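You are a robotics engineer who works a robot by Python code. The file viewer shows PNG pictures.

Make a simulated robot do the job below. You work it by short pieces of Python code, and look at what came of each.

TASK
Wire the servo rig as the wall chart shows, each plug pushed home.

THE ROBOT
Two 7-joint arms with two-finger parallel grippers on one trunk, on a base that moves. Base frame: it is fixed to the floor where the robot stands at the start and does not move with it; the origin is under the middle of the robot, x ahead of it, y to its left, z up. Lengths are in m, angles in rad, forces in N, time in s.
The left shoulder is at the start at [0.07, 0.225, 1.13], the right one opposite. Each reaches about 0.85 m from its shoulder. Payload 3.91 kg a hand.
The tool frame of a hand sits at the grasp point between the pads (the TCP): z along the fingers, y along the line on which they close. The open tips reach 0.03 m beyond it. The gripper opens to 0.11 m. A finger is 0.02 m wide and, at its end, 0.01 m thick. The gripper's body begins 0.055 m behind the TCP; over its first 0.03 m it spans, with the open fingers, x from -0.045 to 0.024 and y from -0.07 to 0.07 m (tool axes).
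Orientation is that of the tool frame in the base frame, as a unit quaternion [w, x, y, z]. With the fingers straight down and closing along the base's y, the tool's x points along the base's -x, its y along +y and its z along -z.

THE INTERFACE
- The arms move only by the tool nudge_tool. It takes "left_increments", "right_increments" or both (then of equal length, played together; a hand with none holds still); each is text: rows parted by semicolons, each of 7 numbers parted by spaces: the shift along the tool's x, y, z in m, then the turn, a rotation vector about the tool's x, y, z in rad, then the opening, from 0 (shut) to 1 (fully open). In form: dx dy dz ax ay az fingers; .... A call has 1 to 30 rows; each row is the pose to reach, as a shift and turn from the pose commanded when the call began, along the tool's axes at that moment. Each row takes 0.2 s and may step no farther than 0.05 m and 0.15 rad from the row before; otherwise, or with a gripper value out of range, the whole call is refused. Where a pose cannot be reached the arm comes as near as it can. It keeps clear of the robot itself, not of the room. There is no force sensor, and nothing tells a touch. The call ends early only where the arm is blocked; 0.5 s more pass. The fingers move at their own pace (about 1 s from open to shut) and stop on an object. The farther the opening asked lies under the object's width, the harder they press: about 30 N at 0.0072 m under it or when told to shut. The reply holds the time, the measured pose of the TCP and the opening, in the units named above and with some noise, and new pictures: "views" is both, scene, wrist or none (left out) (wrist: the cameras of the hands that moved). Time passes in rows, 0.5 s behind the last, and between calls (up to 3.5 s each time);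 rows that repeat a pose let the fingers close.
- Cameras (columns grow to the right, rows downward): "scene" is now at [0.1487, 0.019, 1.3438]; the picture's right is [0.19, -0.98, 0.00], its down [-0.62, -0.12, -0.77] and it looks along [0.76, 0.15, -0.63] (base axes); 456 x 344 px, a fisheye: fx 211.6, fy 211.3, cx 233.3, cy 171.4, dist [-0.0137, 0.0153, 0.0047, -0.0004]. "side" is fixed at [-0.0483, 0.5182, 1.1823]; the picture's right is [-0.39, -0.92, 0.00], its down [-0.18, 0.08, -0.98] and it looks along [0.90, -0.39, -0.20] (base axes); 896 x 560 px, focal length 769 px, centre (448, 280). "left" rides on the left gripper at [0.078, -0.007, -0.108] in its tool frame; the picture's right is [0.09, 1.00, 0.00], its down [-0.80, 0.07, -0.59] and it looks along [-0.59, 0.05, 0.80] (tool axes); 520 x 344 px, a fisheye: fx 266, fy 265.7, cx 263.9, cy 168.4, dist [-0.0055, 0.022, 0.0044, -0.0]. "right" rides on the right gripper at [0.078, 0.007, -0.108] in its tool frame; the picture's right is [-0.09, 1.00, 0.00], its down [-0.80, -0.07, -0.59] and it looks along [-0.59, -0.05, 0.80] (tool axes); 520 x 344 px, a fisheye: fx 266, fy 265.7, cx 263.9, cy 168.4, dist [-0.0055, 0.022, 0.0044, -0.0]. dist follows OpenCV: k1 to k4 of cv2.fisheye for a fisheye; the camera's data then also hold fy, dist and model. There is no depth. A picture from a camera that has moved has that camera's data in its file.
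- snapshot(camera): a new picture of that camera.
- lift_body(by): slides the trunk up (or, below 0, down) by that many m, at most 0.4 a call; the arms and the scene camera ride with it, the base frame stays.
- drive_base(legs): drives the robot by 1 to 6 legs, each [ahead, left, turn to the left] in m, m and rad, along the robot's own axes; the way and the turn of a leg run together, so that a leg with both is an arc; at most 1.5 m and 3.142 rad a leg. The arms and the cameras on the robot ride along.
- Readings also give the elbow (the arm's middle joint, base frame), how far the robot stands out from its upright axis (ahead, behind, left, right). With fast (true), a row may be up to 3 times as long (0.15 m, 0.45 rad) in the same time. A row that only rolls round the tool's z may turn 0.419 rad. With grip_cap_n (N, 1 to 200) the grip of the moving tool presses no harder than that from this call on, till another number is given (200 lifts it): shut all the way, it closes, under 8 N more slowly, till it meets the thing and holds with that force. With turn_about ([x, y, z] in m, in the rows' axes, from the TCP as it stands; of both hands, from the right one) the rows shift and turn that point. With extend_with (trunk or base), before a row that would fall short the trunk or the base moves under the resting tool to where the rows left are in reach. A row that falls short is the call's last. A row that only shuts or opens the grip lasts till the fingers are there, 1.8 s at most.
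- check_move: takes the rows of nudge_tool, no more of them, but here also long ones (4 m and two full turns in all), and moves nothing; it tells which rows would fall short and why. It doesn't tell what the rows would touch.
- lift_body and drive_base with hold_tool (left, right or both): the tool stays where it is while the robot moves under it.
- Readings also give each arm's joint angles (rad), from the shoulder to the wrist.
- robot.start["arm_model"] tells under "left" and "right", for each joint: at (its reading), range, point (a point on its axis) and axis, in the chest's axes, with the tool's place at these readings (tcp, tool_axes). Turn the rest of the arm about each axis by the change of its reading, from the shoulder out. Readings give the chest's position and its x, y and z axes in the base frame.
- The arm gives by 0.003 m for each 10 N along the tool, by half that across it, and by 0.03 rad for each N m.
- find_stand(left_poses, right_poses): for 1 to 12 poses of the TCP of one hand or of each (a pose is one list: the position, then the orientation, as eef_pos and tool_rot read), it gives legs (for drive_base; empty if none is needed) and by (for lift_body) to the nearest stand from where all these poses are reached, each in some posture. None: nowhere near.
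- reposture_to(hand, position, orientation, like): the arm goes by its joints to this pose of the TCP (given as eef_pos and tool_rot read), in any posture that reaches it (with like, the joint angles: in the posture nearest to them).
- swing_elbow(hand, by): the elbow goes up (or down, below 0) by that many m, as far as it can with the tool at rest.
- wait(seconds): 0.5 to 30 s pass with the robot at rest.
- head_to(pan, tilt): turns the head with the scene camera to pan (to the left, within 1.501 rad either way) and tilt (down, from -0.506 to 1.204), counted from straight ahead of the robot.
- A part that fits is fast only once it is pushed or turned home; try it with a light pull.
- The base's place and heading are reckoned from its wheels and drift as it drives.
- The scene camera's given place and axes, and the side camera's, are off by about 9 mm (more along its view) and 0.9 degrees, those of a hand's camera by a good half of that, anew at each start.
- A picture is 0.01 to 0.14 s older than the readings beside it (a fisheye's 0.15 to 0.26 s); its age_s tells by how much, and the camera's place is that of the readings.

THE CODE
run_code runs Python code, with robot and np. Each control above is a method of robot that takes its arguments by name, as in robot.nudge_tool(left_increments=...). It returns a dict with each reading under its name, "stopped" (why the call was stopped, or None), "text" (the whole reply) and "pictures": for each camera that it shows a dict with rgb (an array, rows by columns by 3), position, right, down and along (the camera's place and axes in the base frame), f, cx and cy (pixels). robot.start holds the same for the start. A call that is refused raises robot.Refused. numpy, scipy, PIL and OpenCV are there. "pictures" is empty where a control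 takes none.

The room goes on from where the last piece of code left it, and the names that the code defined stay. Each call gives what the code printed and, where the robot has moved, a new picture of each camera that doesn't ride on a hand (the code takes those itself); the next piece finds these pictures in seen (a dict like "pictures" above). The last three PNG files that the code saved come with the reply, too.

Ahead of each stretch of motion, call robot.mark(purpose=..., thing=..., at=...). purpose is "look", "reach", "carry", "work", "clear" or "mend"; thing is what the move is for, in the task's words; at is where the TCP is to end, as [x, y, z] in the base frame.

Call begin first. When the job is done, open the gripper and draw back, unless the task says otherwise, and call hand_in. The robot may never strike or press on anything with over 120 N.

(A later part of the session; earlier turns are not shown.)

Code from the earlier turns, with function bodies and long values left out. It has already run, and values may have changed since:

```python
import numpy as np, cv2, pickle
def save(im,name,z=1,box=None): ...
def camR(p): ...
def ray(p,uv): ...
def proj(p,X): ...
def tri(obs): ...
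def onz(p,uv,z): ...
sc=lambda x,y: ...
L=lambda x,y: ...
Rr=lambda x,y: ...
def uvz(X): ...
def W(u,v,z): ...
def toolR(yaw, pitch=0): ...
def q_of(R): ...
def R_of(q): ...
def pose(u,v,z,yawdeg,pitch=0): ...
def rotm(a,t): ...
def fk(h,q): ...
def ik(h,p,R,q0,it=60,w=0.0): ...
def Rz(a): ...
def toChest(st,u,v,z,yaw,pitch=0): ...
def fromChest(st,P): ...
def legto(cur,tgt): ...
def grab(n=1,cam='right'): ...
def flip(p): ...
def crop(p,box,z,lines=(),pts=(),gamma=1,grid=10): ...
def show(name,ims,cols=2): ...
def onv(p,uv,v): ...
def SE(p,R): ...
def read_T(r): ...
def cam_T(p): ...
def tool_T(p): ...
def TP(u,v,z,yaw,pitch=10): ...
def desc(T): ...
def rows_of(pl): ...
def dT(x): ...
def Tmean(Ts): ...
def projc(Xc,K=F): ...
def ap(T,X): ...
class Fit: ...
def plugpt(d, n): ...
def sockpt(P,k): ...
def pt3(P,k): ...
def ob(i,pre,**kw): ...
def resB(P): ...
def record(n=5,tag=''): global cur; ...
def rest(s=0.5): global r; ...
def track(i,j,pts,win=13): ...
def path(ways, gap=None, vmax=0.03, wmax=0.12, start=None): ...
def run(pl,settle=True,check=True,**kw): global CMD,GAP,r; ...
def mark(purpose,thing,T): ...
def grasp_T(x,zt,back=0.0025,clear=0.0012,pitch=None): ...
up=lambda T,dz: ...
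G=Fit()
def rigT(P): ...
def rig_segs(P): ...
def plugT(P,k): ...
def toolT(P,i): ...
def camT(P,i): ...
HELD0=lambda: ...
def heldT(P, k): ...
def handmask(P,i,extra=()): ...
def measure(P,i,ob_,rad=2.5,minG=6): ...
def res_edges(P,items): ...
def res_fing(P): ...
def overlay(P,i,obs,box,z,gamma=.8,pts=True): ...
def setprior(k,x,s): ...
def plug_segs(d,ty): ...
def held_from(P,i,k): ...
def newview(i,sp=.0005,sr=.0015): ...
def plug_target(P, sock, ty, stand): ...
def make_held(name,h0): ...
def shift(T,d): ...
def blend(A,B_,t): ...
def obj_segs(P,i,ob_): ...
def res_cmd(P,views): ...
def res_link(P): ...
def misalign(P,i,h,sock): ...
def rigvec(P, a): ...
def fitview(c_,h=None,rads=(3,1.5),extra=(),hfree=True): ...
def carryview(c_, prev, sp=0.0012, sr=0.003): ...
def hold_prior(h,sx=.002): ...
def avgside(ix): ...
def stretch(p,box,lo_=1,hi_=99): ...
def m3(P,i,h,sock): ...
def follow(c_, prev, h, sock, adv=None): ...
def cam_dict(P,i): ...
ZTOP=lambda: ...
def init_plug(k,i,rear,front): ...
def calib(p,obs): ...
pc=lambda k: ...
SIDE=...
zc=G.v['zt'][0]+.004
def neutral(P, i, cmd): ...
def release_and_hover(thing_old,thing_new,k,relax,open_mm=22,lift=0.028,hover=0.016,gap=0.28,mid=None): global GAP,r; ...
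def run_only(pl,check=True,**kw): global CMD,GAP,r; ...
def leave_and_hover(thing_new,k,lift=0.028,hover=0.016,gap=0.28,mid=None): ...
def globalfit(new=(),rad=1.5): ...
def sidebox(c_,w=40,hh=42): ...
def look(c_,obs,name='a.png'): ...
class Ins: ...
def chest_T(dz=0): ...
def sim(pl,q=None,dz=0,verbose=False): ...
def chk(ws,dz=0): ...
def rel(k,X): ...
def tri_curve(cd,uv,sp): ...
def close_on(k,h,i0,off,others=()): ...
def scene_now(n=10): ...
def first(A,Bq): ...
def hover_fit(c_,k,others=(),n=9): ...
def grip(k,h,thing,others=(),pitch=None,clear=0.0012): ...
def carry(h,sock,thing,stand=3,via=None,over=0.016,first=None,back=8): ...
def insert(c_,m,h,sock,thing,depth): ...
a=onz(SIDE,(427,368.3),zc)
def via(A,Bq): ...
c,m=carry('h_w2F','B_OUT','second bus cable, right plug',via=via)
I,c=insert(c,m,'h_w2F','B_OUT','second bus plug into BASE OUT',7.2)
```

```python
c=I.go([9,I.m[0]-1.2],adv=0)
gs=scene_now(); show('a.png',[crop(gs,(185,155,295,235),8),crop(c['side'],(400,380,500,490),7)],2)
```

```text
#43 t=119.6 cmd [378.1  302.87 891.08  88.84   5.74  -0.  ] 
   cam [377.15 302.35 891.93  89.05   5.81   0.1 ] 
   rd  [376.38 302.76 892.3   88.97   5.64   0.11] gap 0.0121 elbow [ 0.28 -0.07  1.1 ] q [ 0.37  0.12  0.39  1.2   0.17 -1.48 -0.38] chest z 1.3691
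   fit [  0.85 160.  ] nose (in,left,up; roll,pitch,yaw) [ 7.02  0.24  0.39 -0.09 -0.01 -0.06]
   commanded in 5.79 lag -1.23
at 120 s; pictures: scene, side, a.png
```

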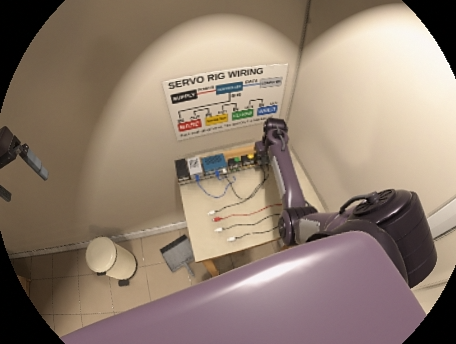

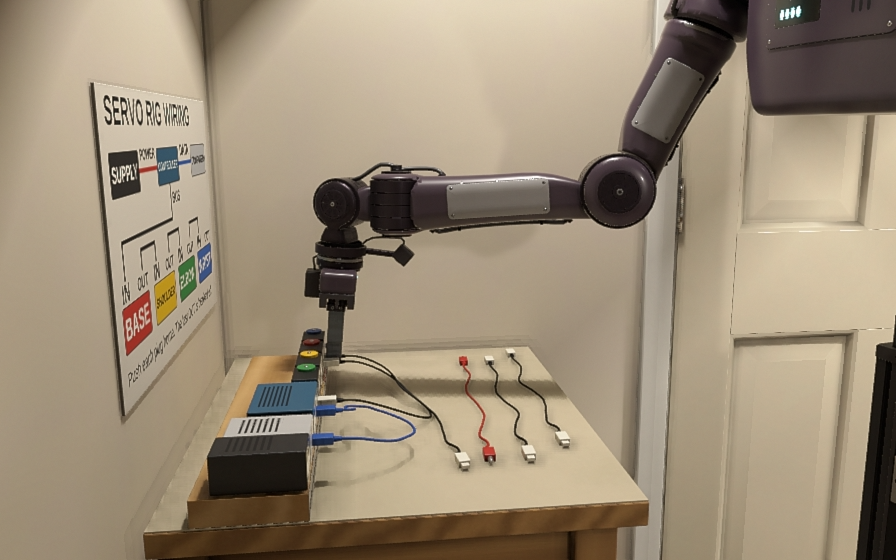

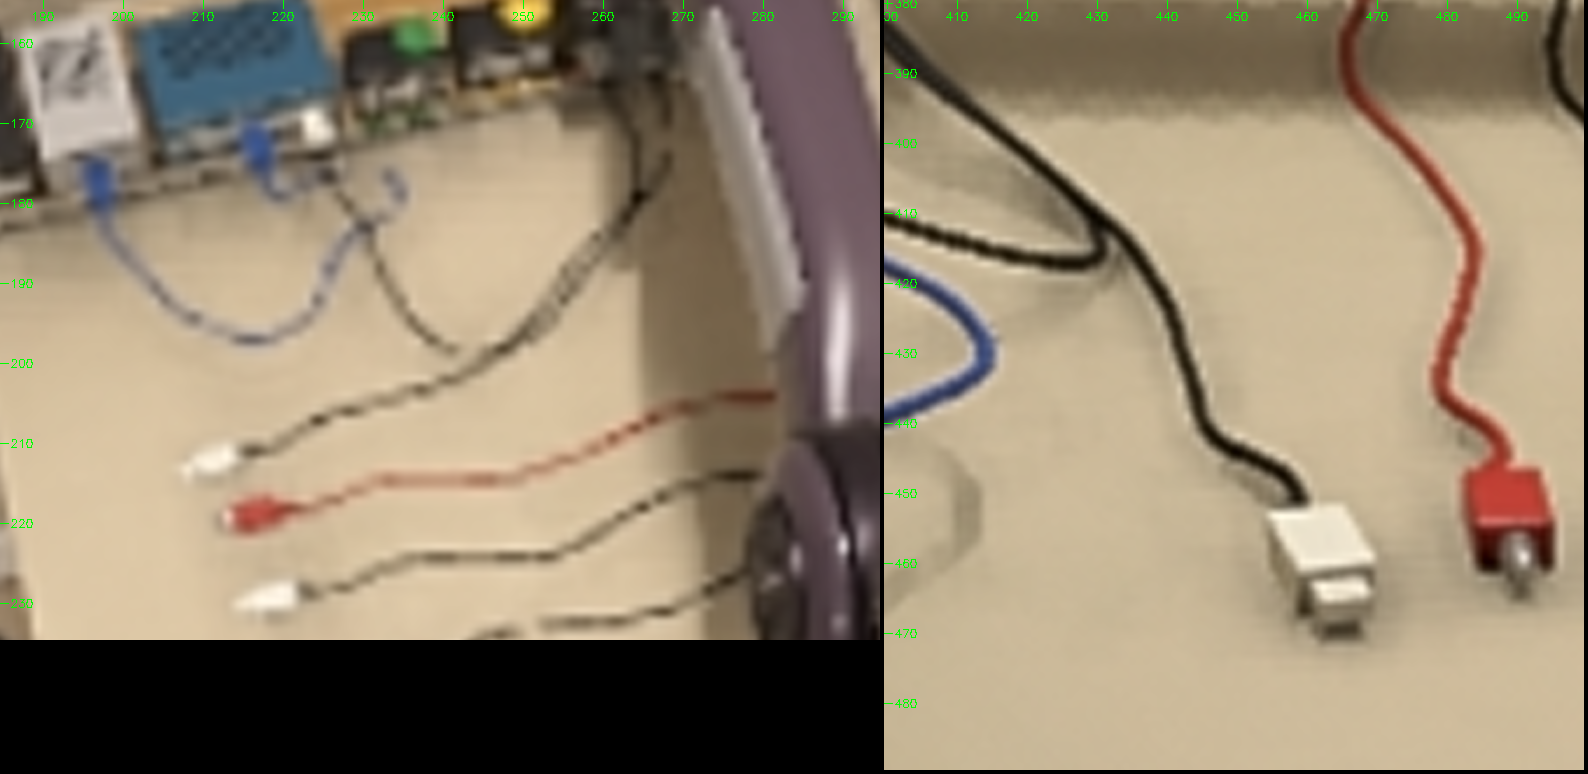

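```python
a=onz(SIDE,(459.8,451.8),ZTOP()); b=onz(SIDE,(464,460.5),ZTOP()); print(a,b,np.degrees(np.arctan2(*(b-a)[[1,0]])))
G.add('w2Nc',[*((a+b)/2)[:2],np.arctan2(*(b-a)[[1,0]])],[.004,.003,.3])
I.release(16.5)
c=leave_and_hover('second bus cable, left plug','w2Nc',hover=0.018,gap=0.2,mid=0.905)
hover_fit(c,'w2Nc',others=['redN','w3N','w4N'])
```

```text
[0.1133 0.1654 0.8272] [0.0903 0.1643 0.8272] -177.3236507667498
   gap 0.0165
#44 t=125.7 cmd [ 107.96  165.82  869.07 -177.32    6.     -0.  ] 
   cam [ 108.11  164.13  869.94 -177.53    6.14    0.19] 
   rd  [ 107.7   163.27  868.9  -177.58    6.      0.02] gap 0.022 elbow [ 0.23 -0.18  1.07] q [ 0.02 -0.1  -0.01  1.56 -0.43 -1.56 -0.99] chest z 1.3698
   view [38, 29, 34, 33] tool [ 107.67  164.61  869.15 -177.61    6.14    0.03] plug [101.84 164.35] -175.8 n 35 rms 1.4
at 126 s; pictures: scene, side, a.png, b.png
```

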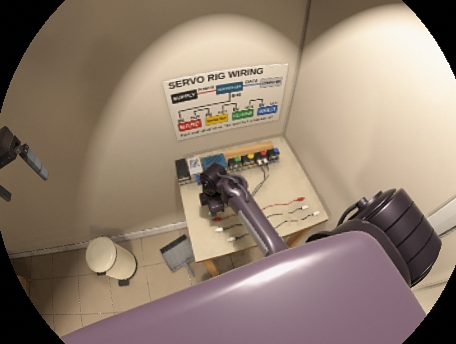

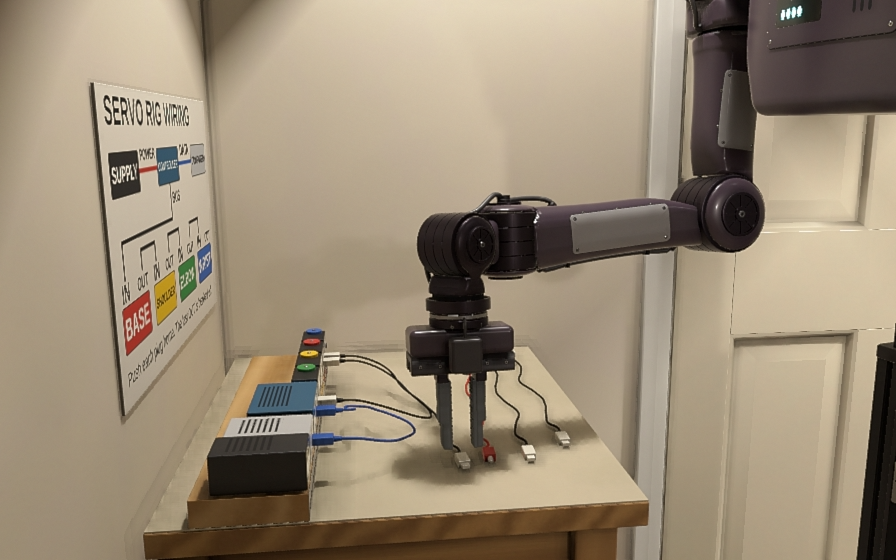

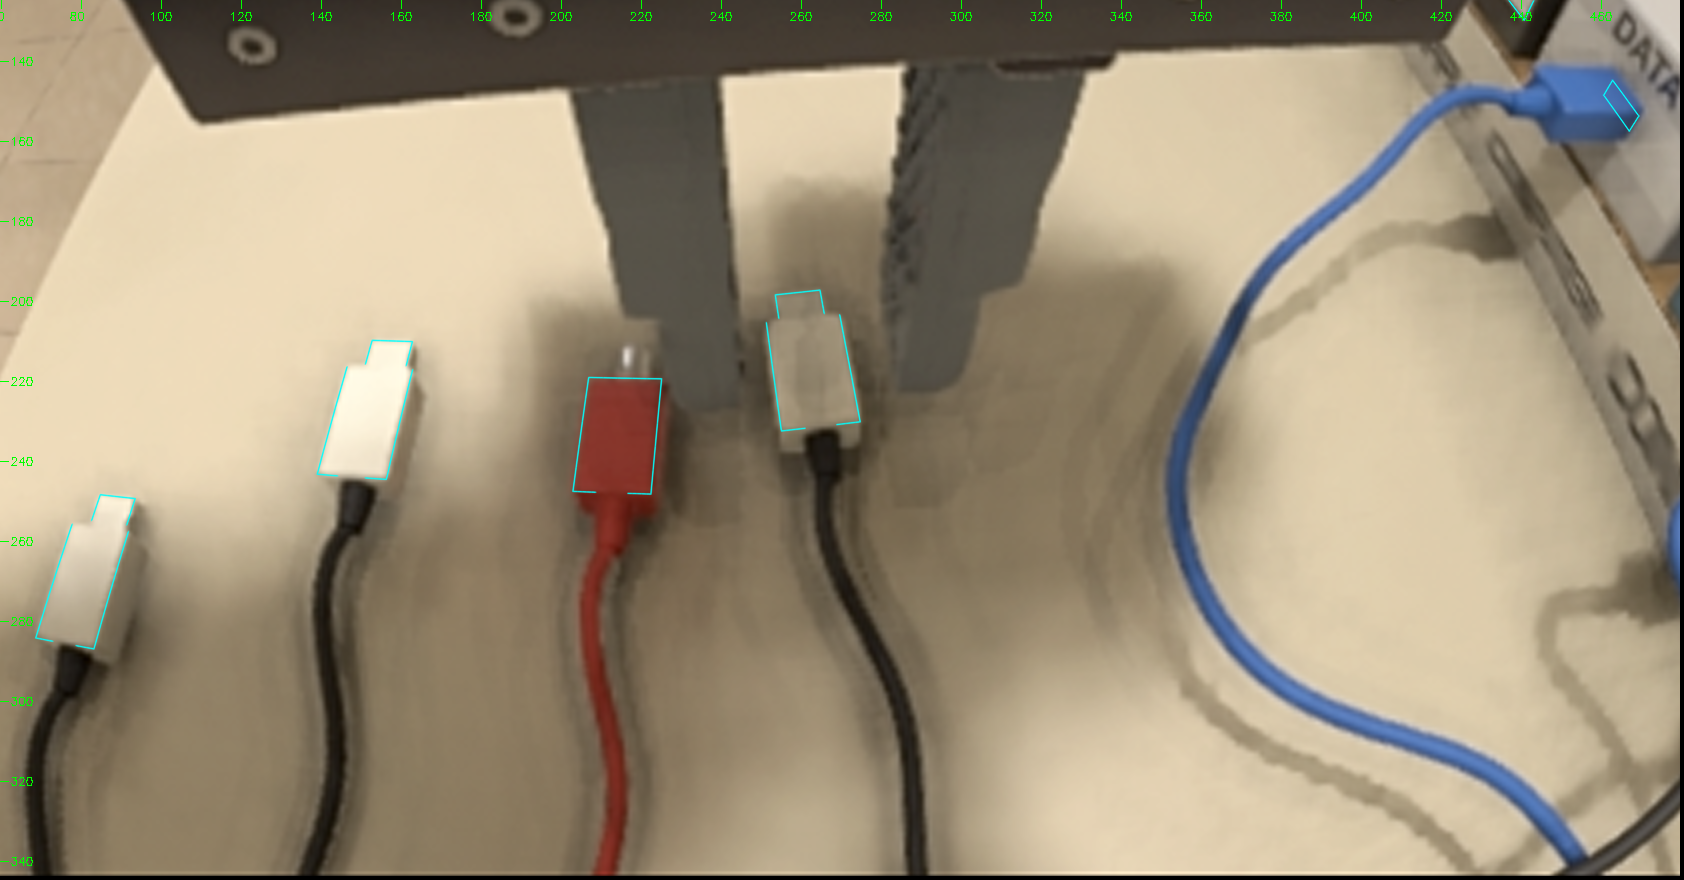

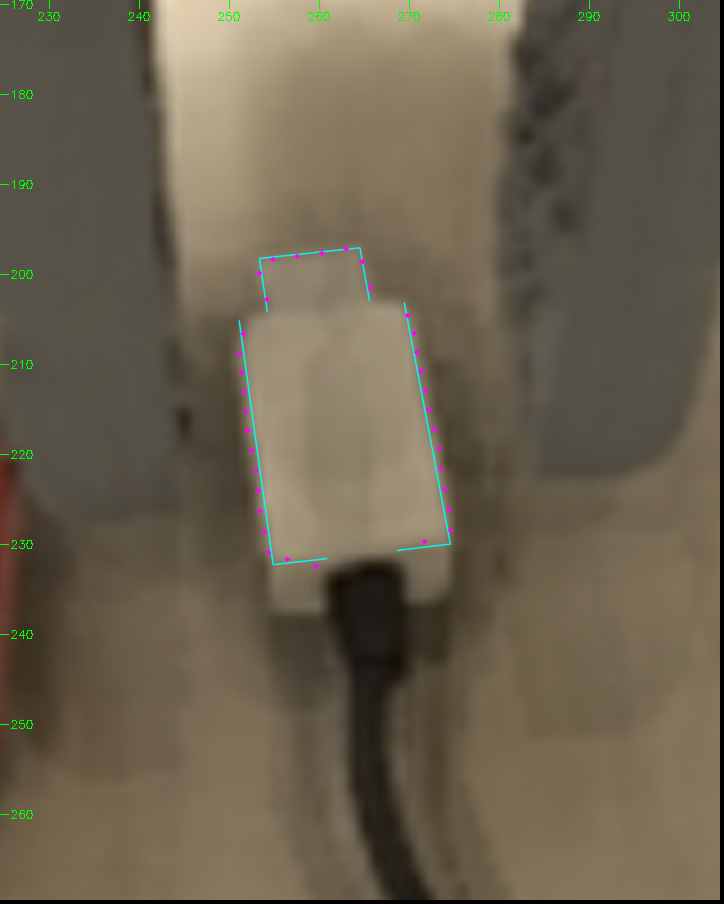

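```python
EC=np.array([.0012,.001,-.0008]); AIM=np.array([0,0.05,-0.1])
c=grip('w2Nc','h_w2N','second bus cable, left plug',others=['redN','w3N','w4N'])
c,m=carry('h_w2N','S_IN','second bus cable, left plug'); look(c,['rig','h_w2N'])
```

```text
#45 t=128.2 cmd [ 107.46  165.95  851.39 -175.82    6.     -0.  ] 
   cam [ 105.96  165.58  851.75 -175.67    5.9     0.28] 
   rd  [ 107.07  164.03  853.5  -175.73    5.97    0.27] gap 0.0118 elbow [ 0.23 -0.17  1.07] q [ 0.04 -0.08 -0.03  1.5  -0.43 -1.52 -1.  ] chest z 1.3698
   tool [ 106.38  165.33  852.86 -175.81    6.      0.16] n 126 plug in tool [-1.49  0.57 29.92 -2.77 -0.04 -0.26]
   held [-1.52  0.06 29.92 -0.21 -0.05  1.39]
#46 t=132.9 cmd [292.72 294.96 893.56  88.87   6.     0.01] 
   cam [292.98 295.49 895.52  88.96   5.98  -0.01] 
   rd  [292.44 294.73 894.9   89.12   5.92  -0.11] gap 0.0118 elbow [ 0.26 -0.09  1.09] q [ 0.3   0.05  0.21  1.31  0.19 -1.51 -0.21] chest z 1.3698
   fit [  0.7 166. ] held [-1.42  0.3  29.92 -0.46  0.13  4.75] 
   nose (in,left,up; roll,pitch,yaw) [-2.56 -0.85  1.11 -0.17  0.04  0.23]
at 133 s; pictures: scene, side, c.png, a.png, b.png
```

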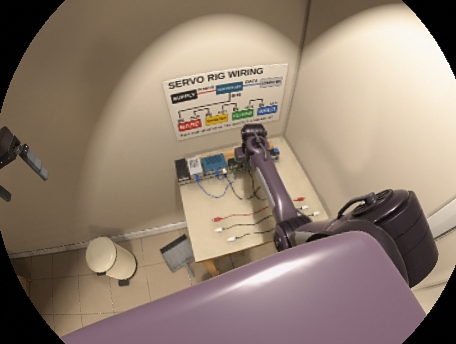

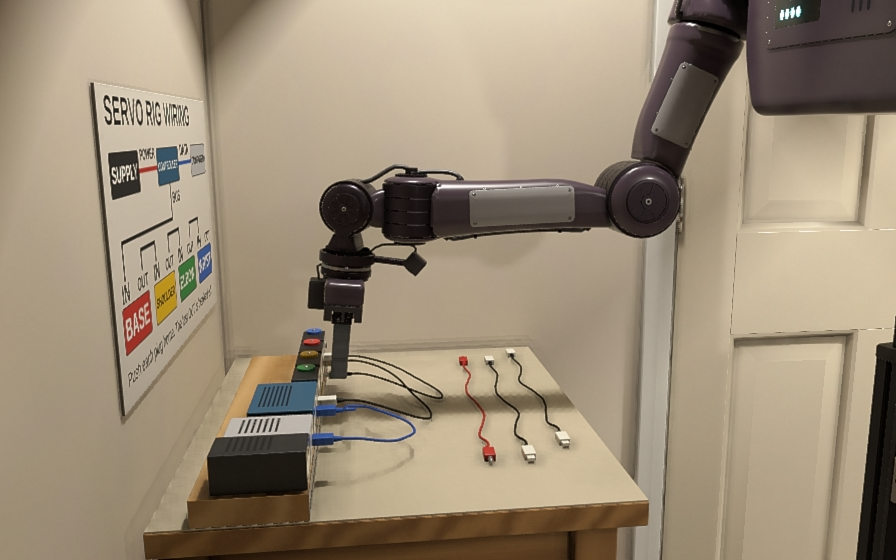

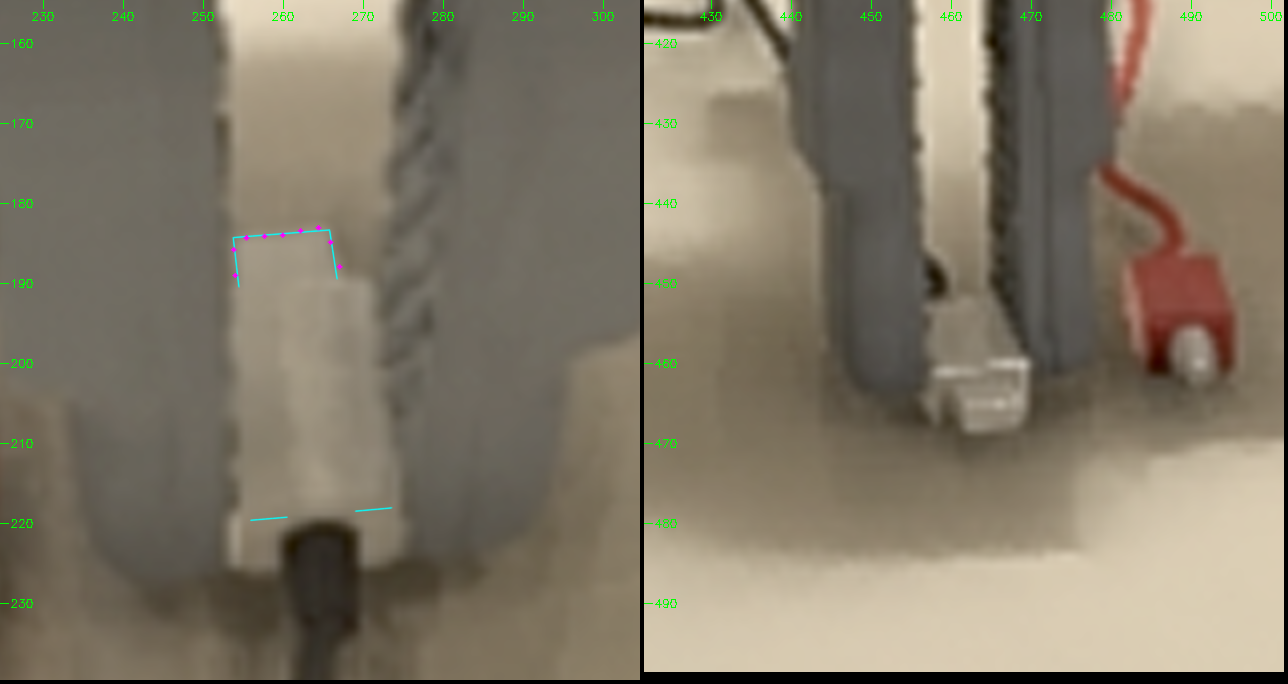

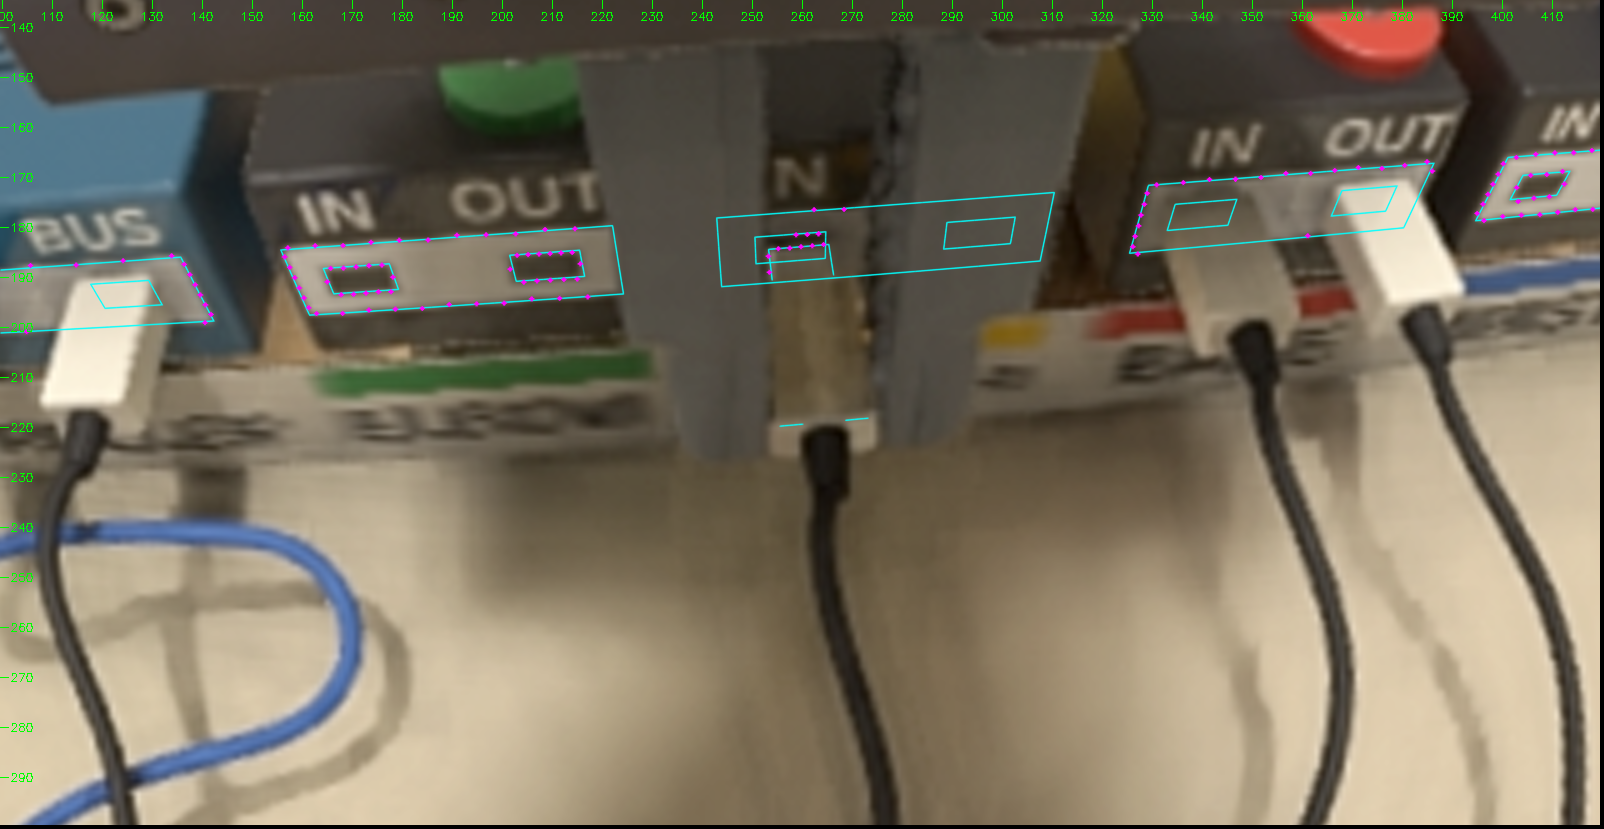

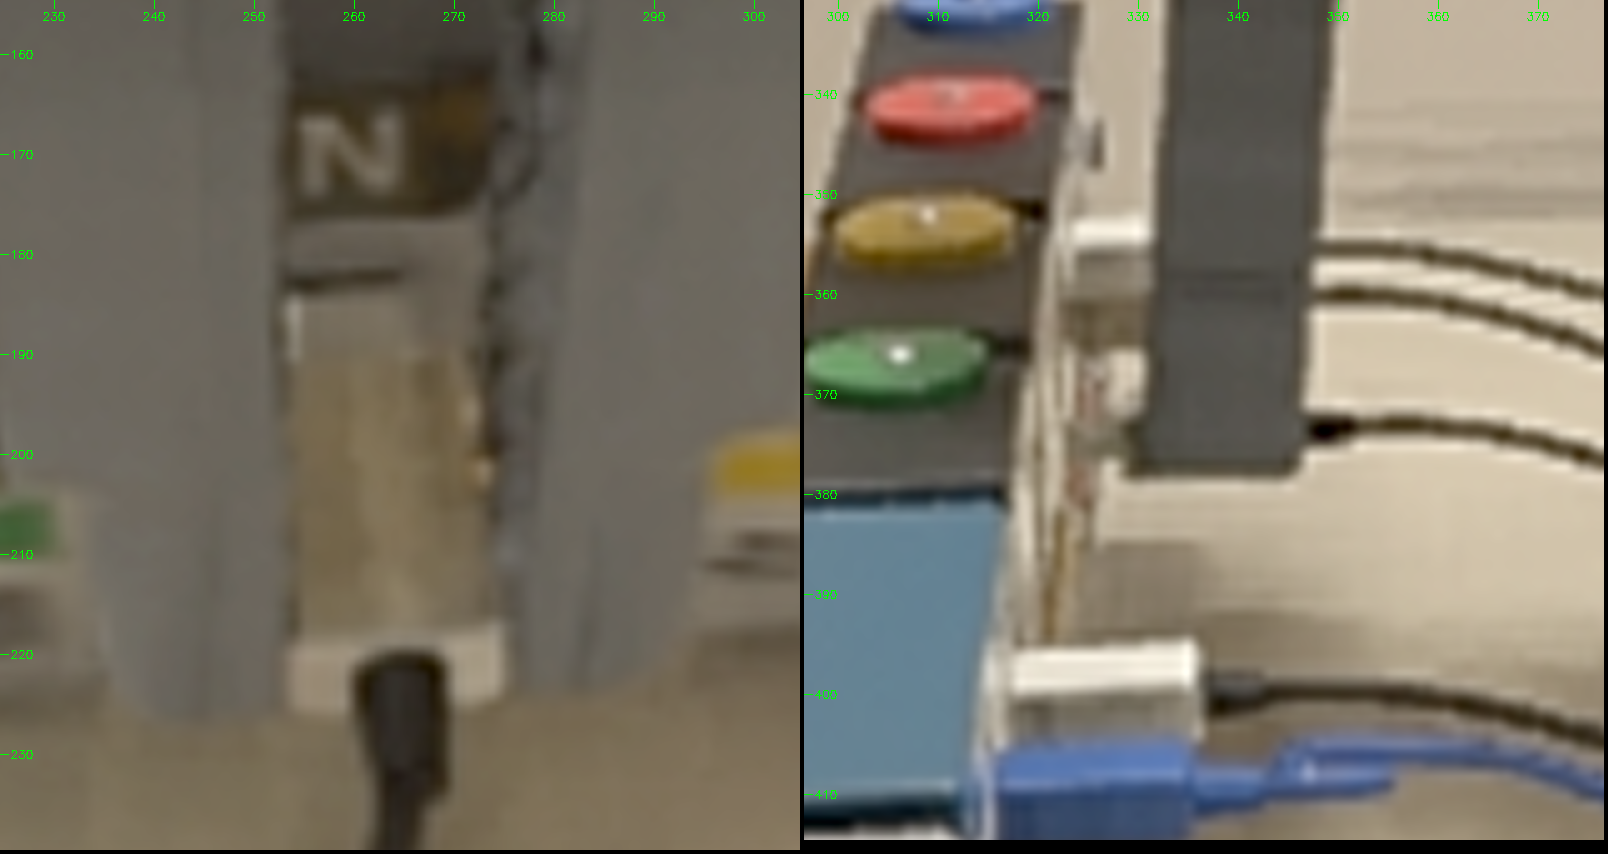

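```python
I,c=insert(c,m,'h_w2N','S_IN','second bus plug into SHOULDER IN',7.2)
```

```text
#47 t=134.2 cmd [291.85 296.54 892.35  88.87   6.     0.01] 
   cam [290.71 297.03 893.72  88.98   6.05  -0.04] 
   rd  [289.99 296.74 894.5   89.04   5.99  -0.01] gap 0.0118 elbow [ 0.27 -0.09  1.09] q [ 0.31  0.05  0.21  1.29  0.19 -1.5  -0.21] chest z 1.3689
   fit [  0.72 153.  ] nose (in,left,up; roll,pitch,yaw) [-0.5   1.29 -0.03 -0.24 -0.08  0.2 ]
   commanded in -1.0 lag -0.5
#48 t=136.0 cmd [293.21 303.01 892.28  88.87   6.     0.01] 
   cam [292.78 300.61 893.87  89.07   5.69  -0.03] 
   rd  [290.86 299.9  893.6   89.13   5.57   0.01] gap 0.0118 elbow [ 0.27 -0.08  1.1 ] q [ 0.34  0.06  0.22  1.26  0.19 -1.5  -0.21] chest z 1.3692
   fit [  0.77 155.  ] nose (in,left,up; roll,pitch,yaw) [ 2.64  0.18 -0.06 -0.13  0.32  0.27]
   commanded in 6 lag 3.36
#49 t=137.4 cmd [293.34 309.71 892.28  88.87   6.     0.01] 
   cam [292.47 304.81 894.67  88.95   5.43   0.02] 
   rd  [290.   304.33 894.7   88.97   5.25  -0.03] gap 0.0118 elbow [ 0.27 -0.07  1.1 ] q [ 0.36  0.06  0.21  1.23  0.18 -1.5  -0.21] chest z 1.3692
   fit [  0.8 155. ] nose (in,left,up; roll,pitch,yaw) [ 6.75  0.21 -0.03 -0.1   0.65  0.14]
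   commanded in 12.7 lag 5.95
at 137 s; pictures: scene, side, a.png, b.png
```

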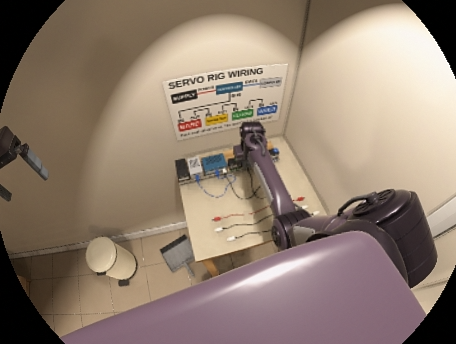

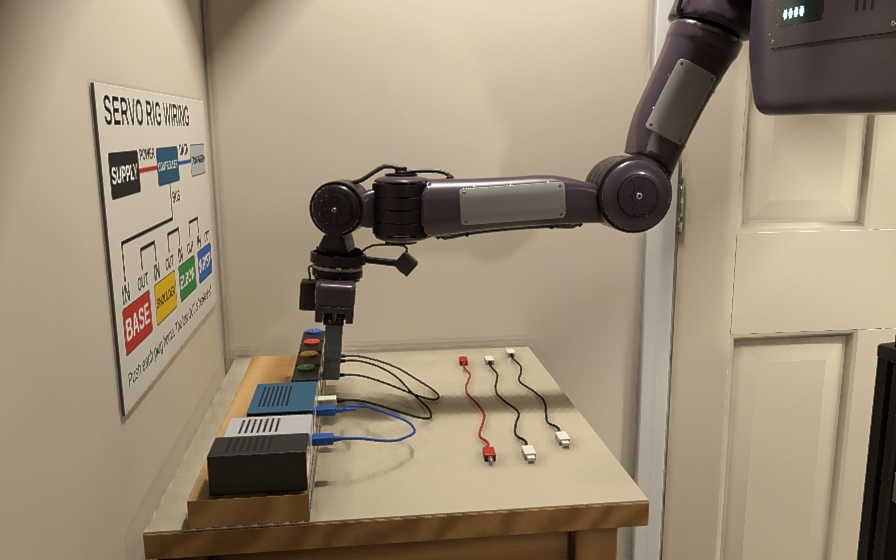

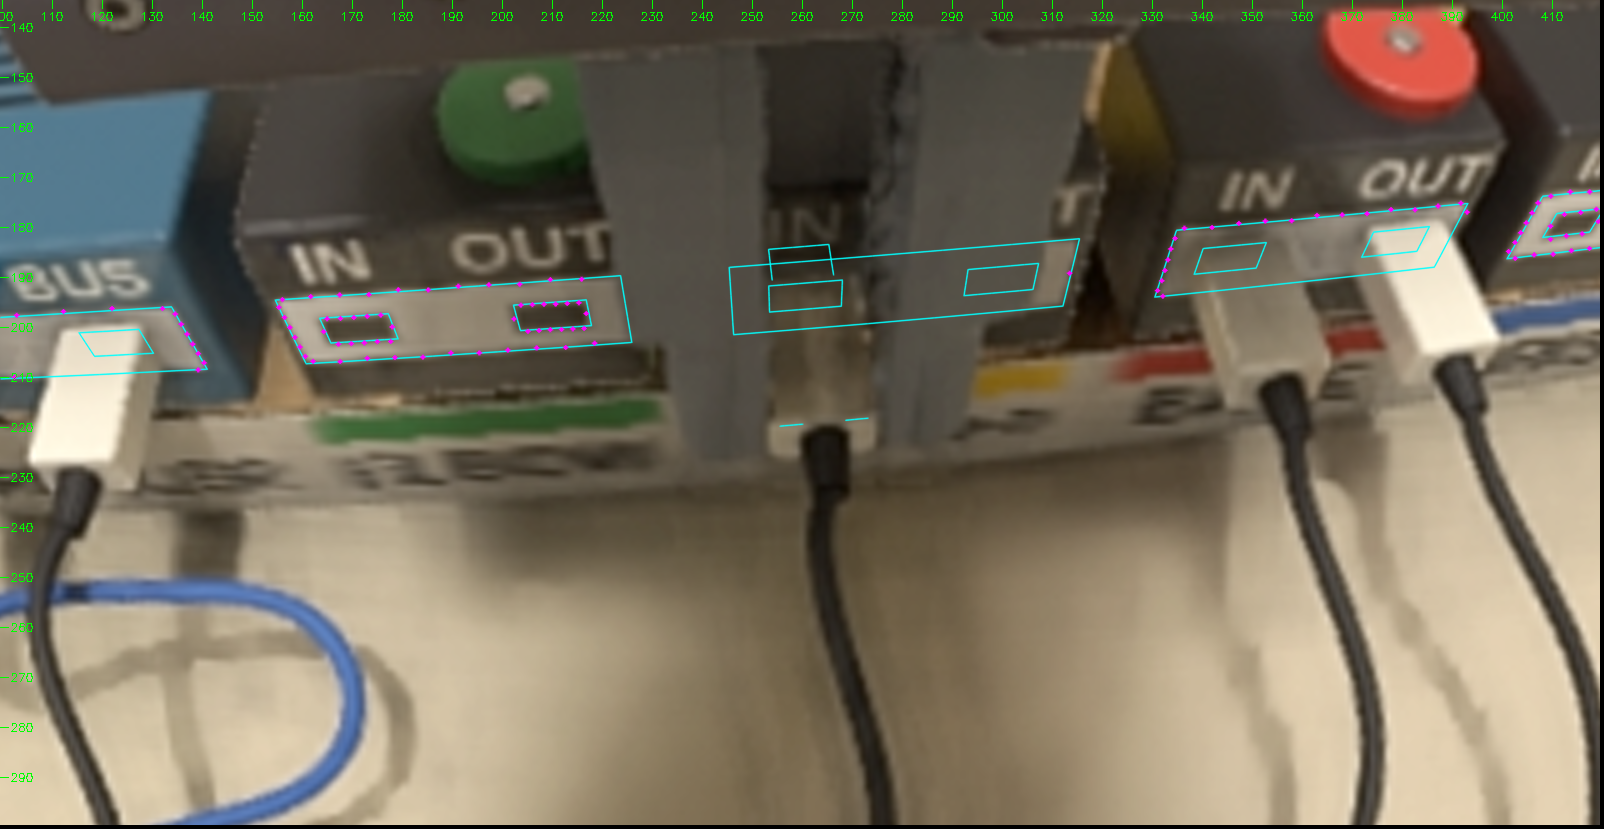

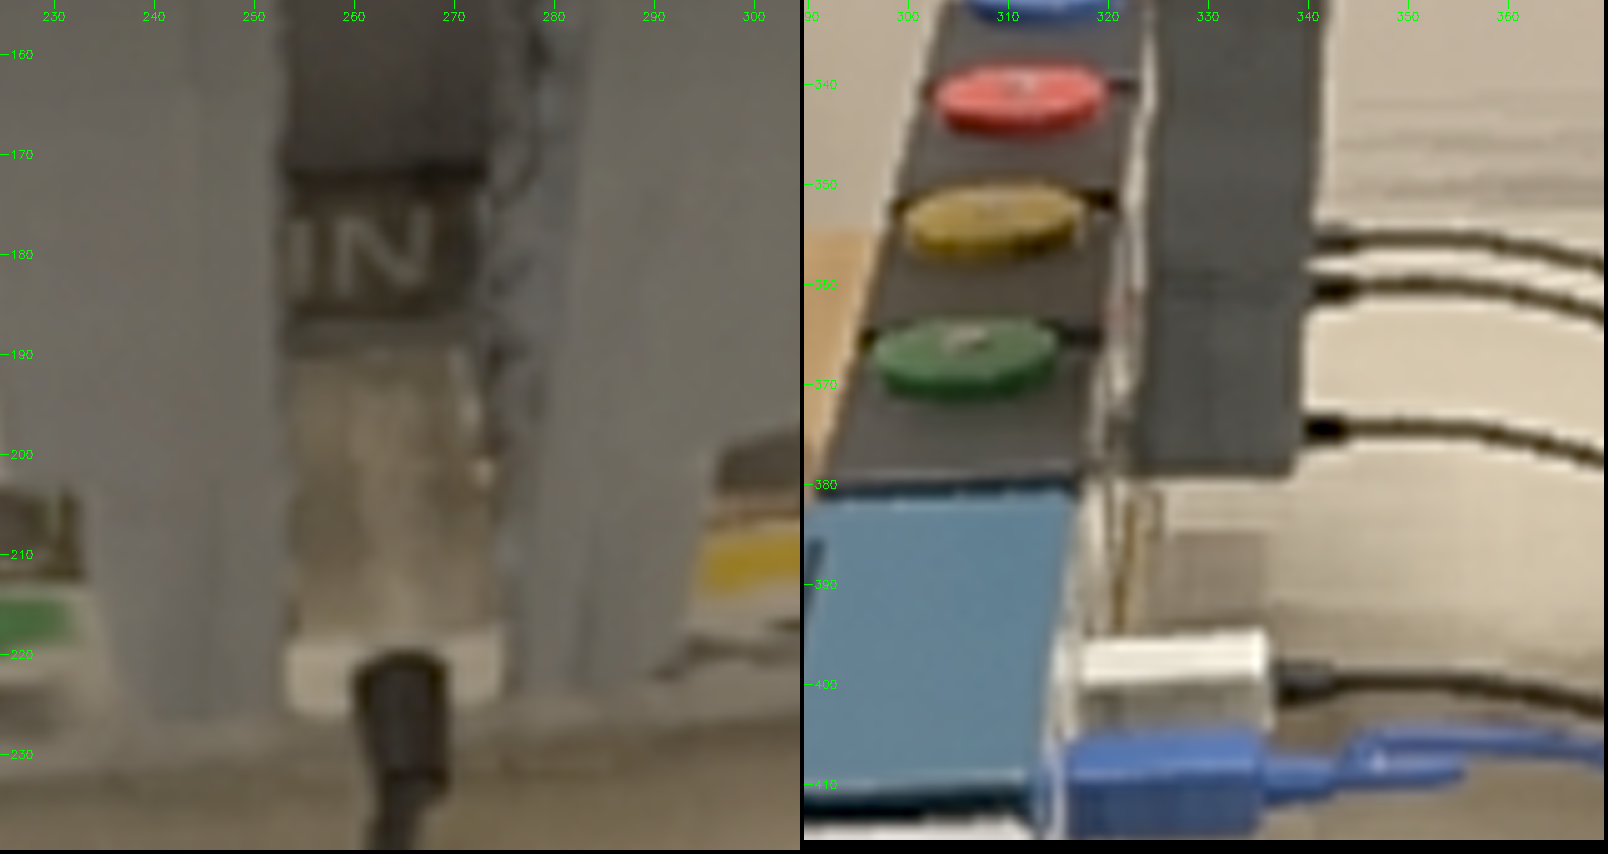

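```python
d0=I.m[0]; c=I.go([9,d0-1.2],adv=0); assert abs(I.m[0]-d0)<0.3
I.release(20)
G.add('w3Nb',G.v['w3N'].copy(),[.003,.003,.2])
c=leave_and_hover('third bus cable, left plug','w3Nb',hover=0.016,gap=0.24,mid=0.895)
hover_fit(c,'w3Nb',others=['redN','w4N'])
```

```text
#50 t=138.5 cmd [293.2  302.56 892.28  88.87   6.     0.01] 
   cam [292.28 303.21 893.74  89.     6.31  -0.11] 
   rd  [290.04 303.82 894.4   89.13   6.3    0.03] gap 0.0118 elbow [ 0.27 -0.08  1.09] q [ 0.33  0.06  0.22  1.27  0.18 -1.49 -0.21] chest z 1.3708
   fit [  0.8 154. ] nose (in,left,up; roll,pitch,yaw) [ 6.68  0.25  0.1  -0.17 -0.36  0.27]
   commanded in 5.55 lag -1.13
   gap 0.0203
#51 t=143.9 cmd [115.66  89.23 867.07 176.82   6.    -0.  ] 
   cam [113.86  88.03 868.18 176.9    6.1    0.09] 
   rd  [114.06  88.43 869.   176.86   6.03   0.09] gap 0.0268 elbow [ 0.25 -0.25  1.08] q [-0.24 -0.08 -0.08  1.8  -0.41 -1.54 -0.87] chest z 1.3705
   view [4, 18, 37] tool [114.46  88.32 868.66 176.94   6.11   0.02] plug [109.5   88.77] 177.0 n 36 rms 1.07
at 144 s; pictures: scene, side, a.png, b.png
```

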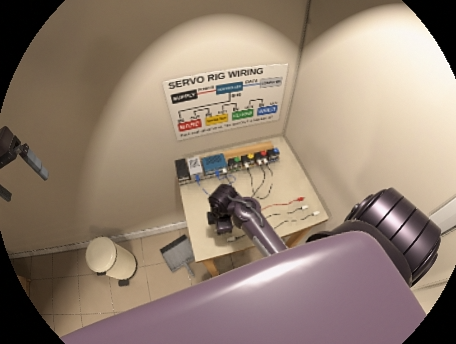

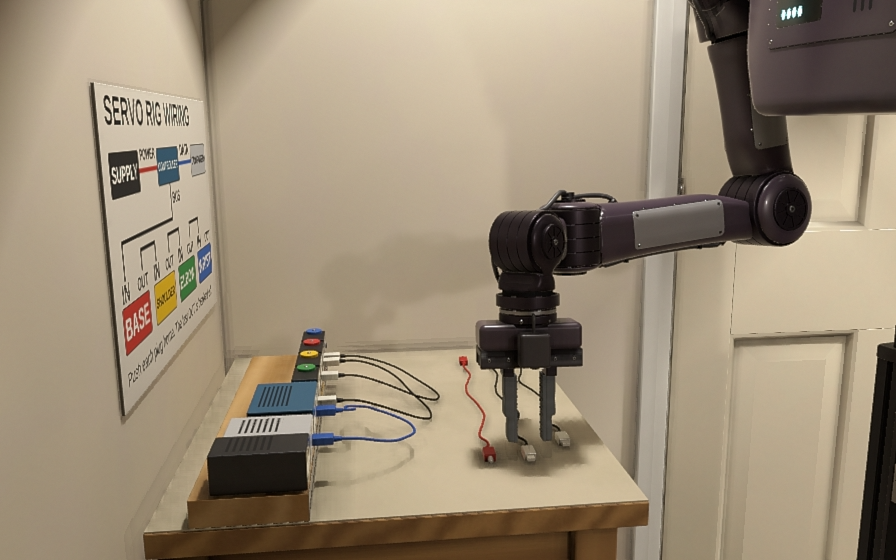

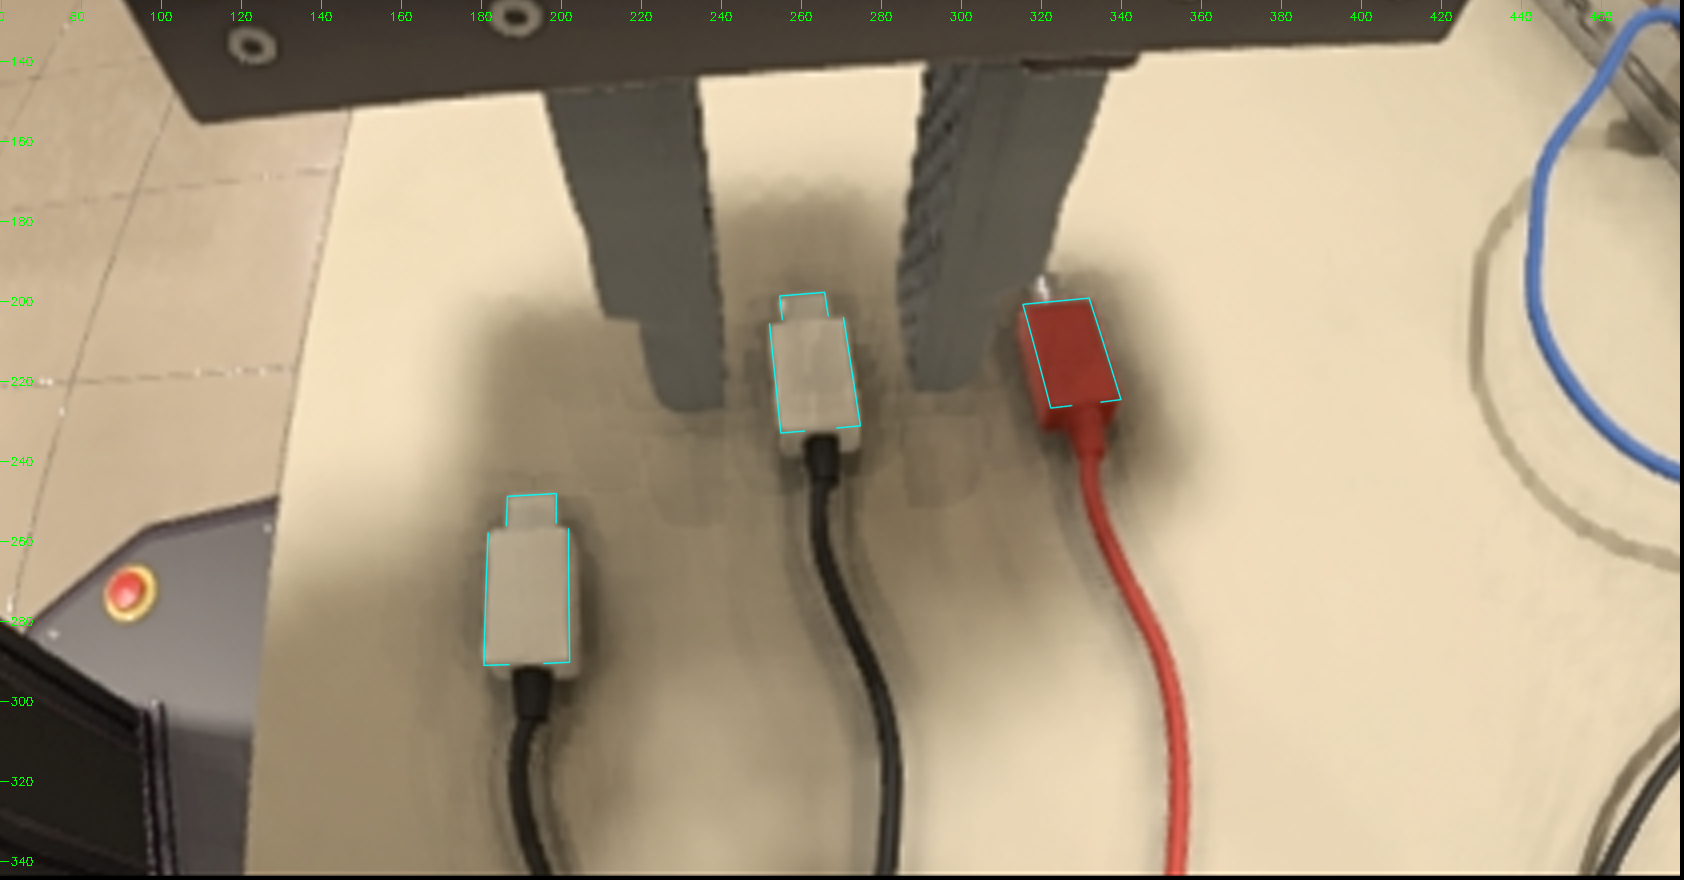

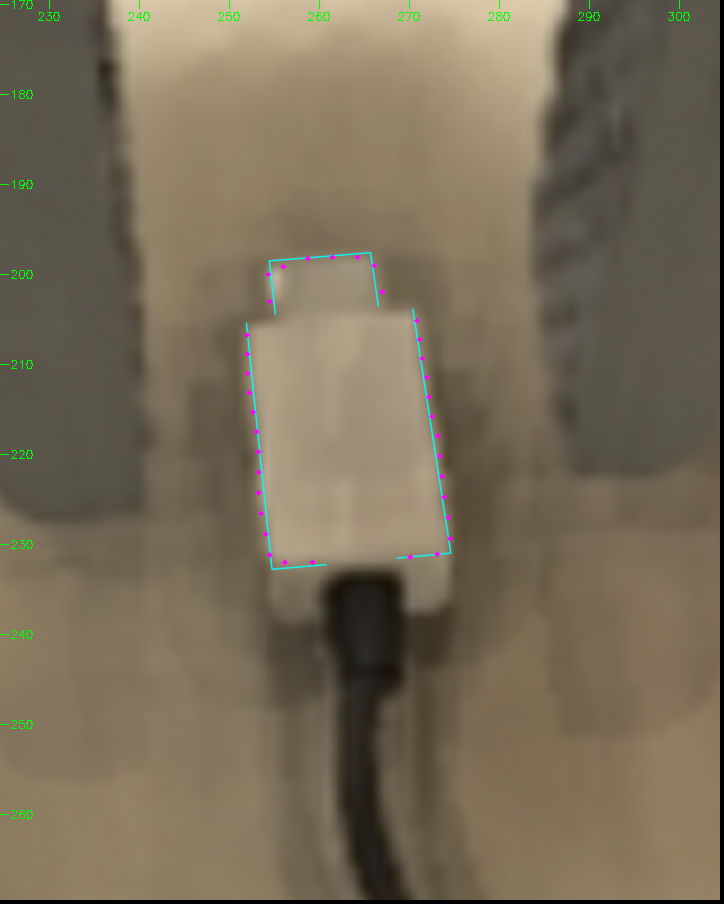

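```python
EC=np.array([.0011,.0008,-.0011])
c=grip('w3Nb','h_w3N','third bus cable, left plug',others=['redN','w4N'],clear=0.001)
c,m=carry('h_w3N','E_IN','third bus cable, left plug'); look(c,['rig','h_w3N'])
```

```text
#52 t=146.8 cmd [116.04  89.4  849.68 177.03   6.    -0.  ] 
   cam [114.66  89.41 850.53 177.16   5.87   0.03] 
   rd  [115.16  88.95 851.   177.08   5.82  -0.08] gap 0.0119 elbow [ 0.26 -0.25  1.07] q [-0.22 -0.05 -0.09  1.75 -0.4  -1.49 -0.86] chest z 1.3705
   tool [114.75  89.4  850.65 177.28   5.89  -0.06] n 63 plug in tool [-2.39  0.91 27.78  1.05 -1.97 -4.29]
   held [-2.35  0.27 27.78 -0.4  -1.9   3.73]
#53 t=151.6 cmd [233.76 295.29 891.05  88.73   5.89   0.02] 
   cam [233.19 294.68 889.87  88.59   6.03   0.2 ] 
   rd  [232.35 293.54 890.3   88.57   5.87   0.24] gap 0.0119 elbow [ 0.25 -0.09  1.09] q [ 0.31  0.02  0.09  1.29  0.2  -1.49 -0.08] chest z 1.3703
   fit [  0.77 184.  ] held [-2.81  0.28 27.76 -0.4  -2.52  3.47] 
   nose (in,left,up; roll,pitch,yaw) [-3.33 -0.05 -2.    0.18 -0.08 -0.2 ]
at 152 s; pictures: scene, side, c.png, a.png, b.png
```

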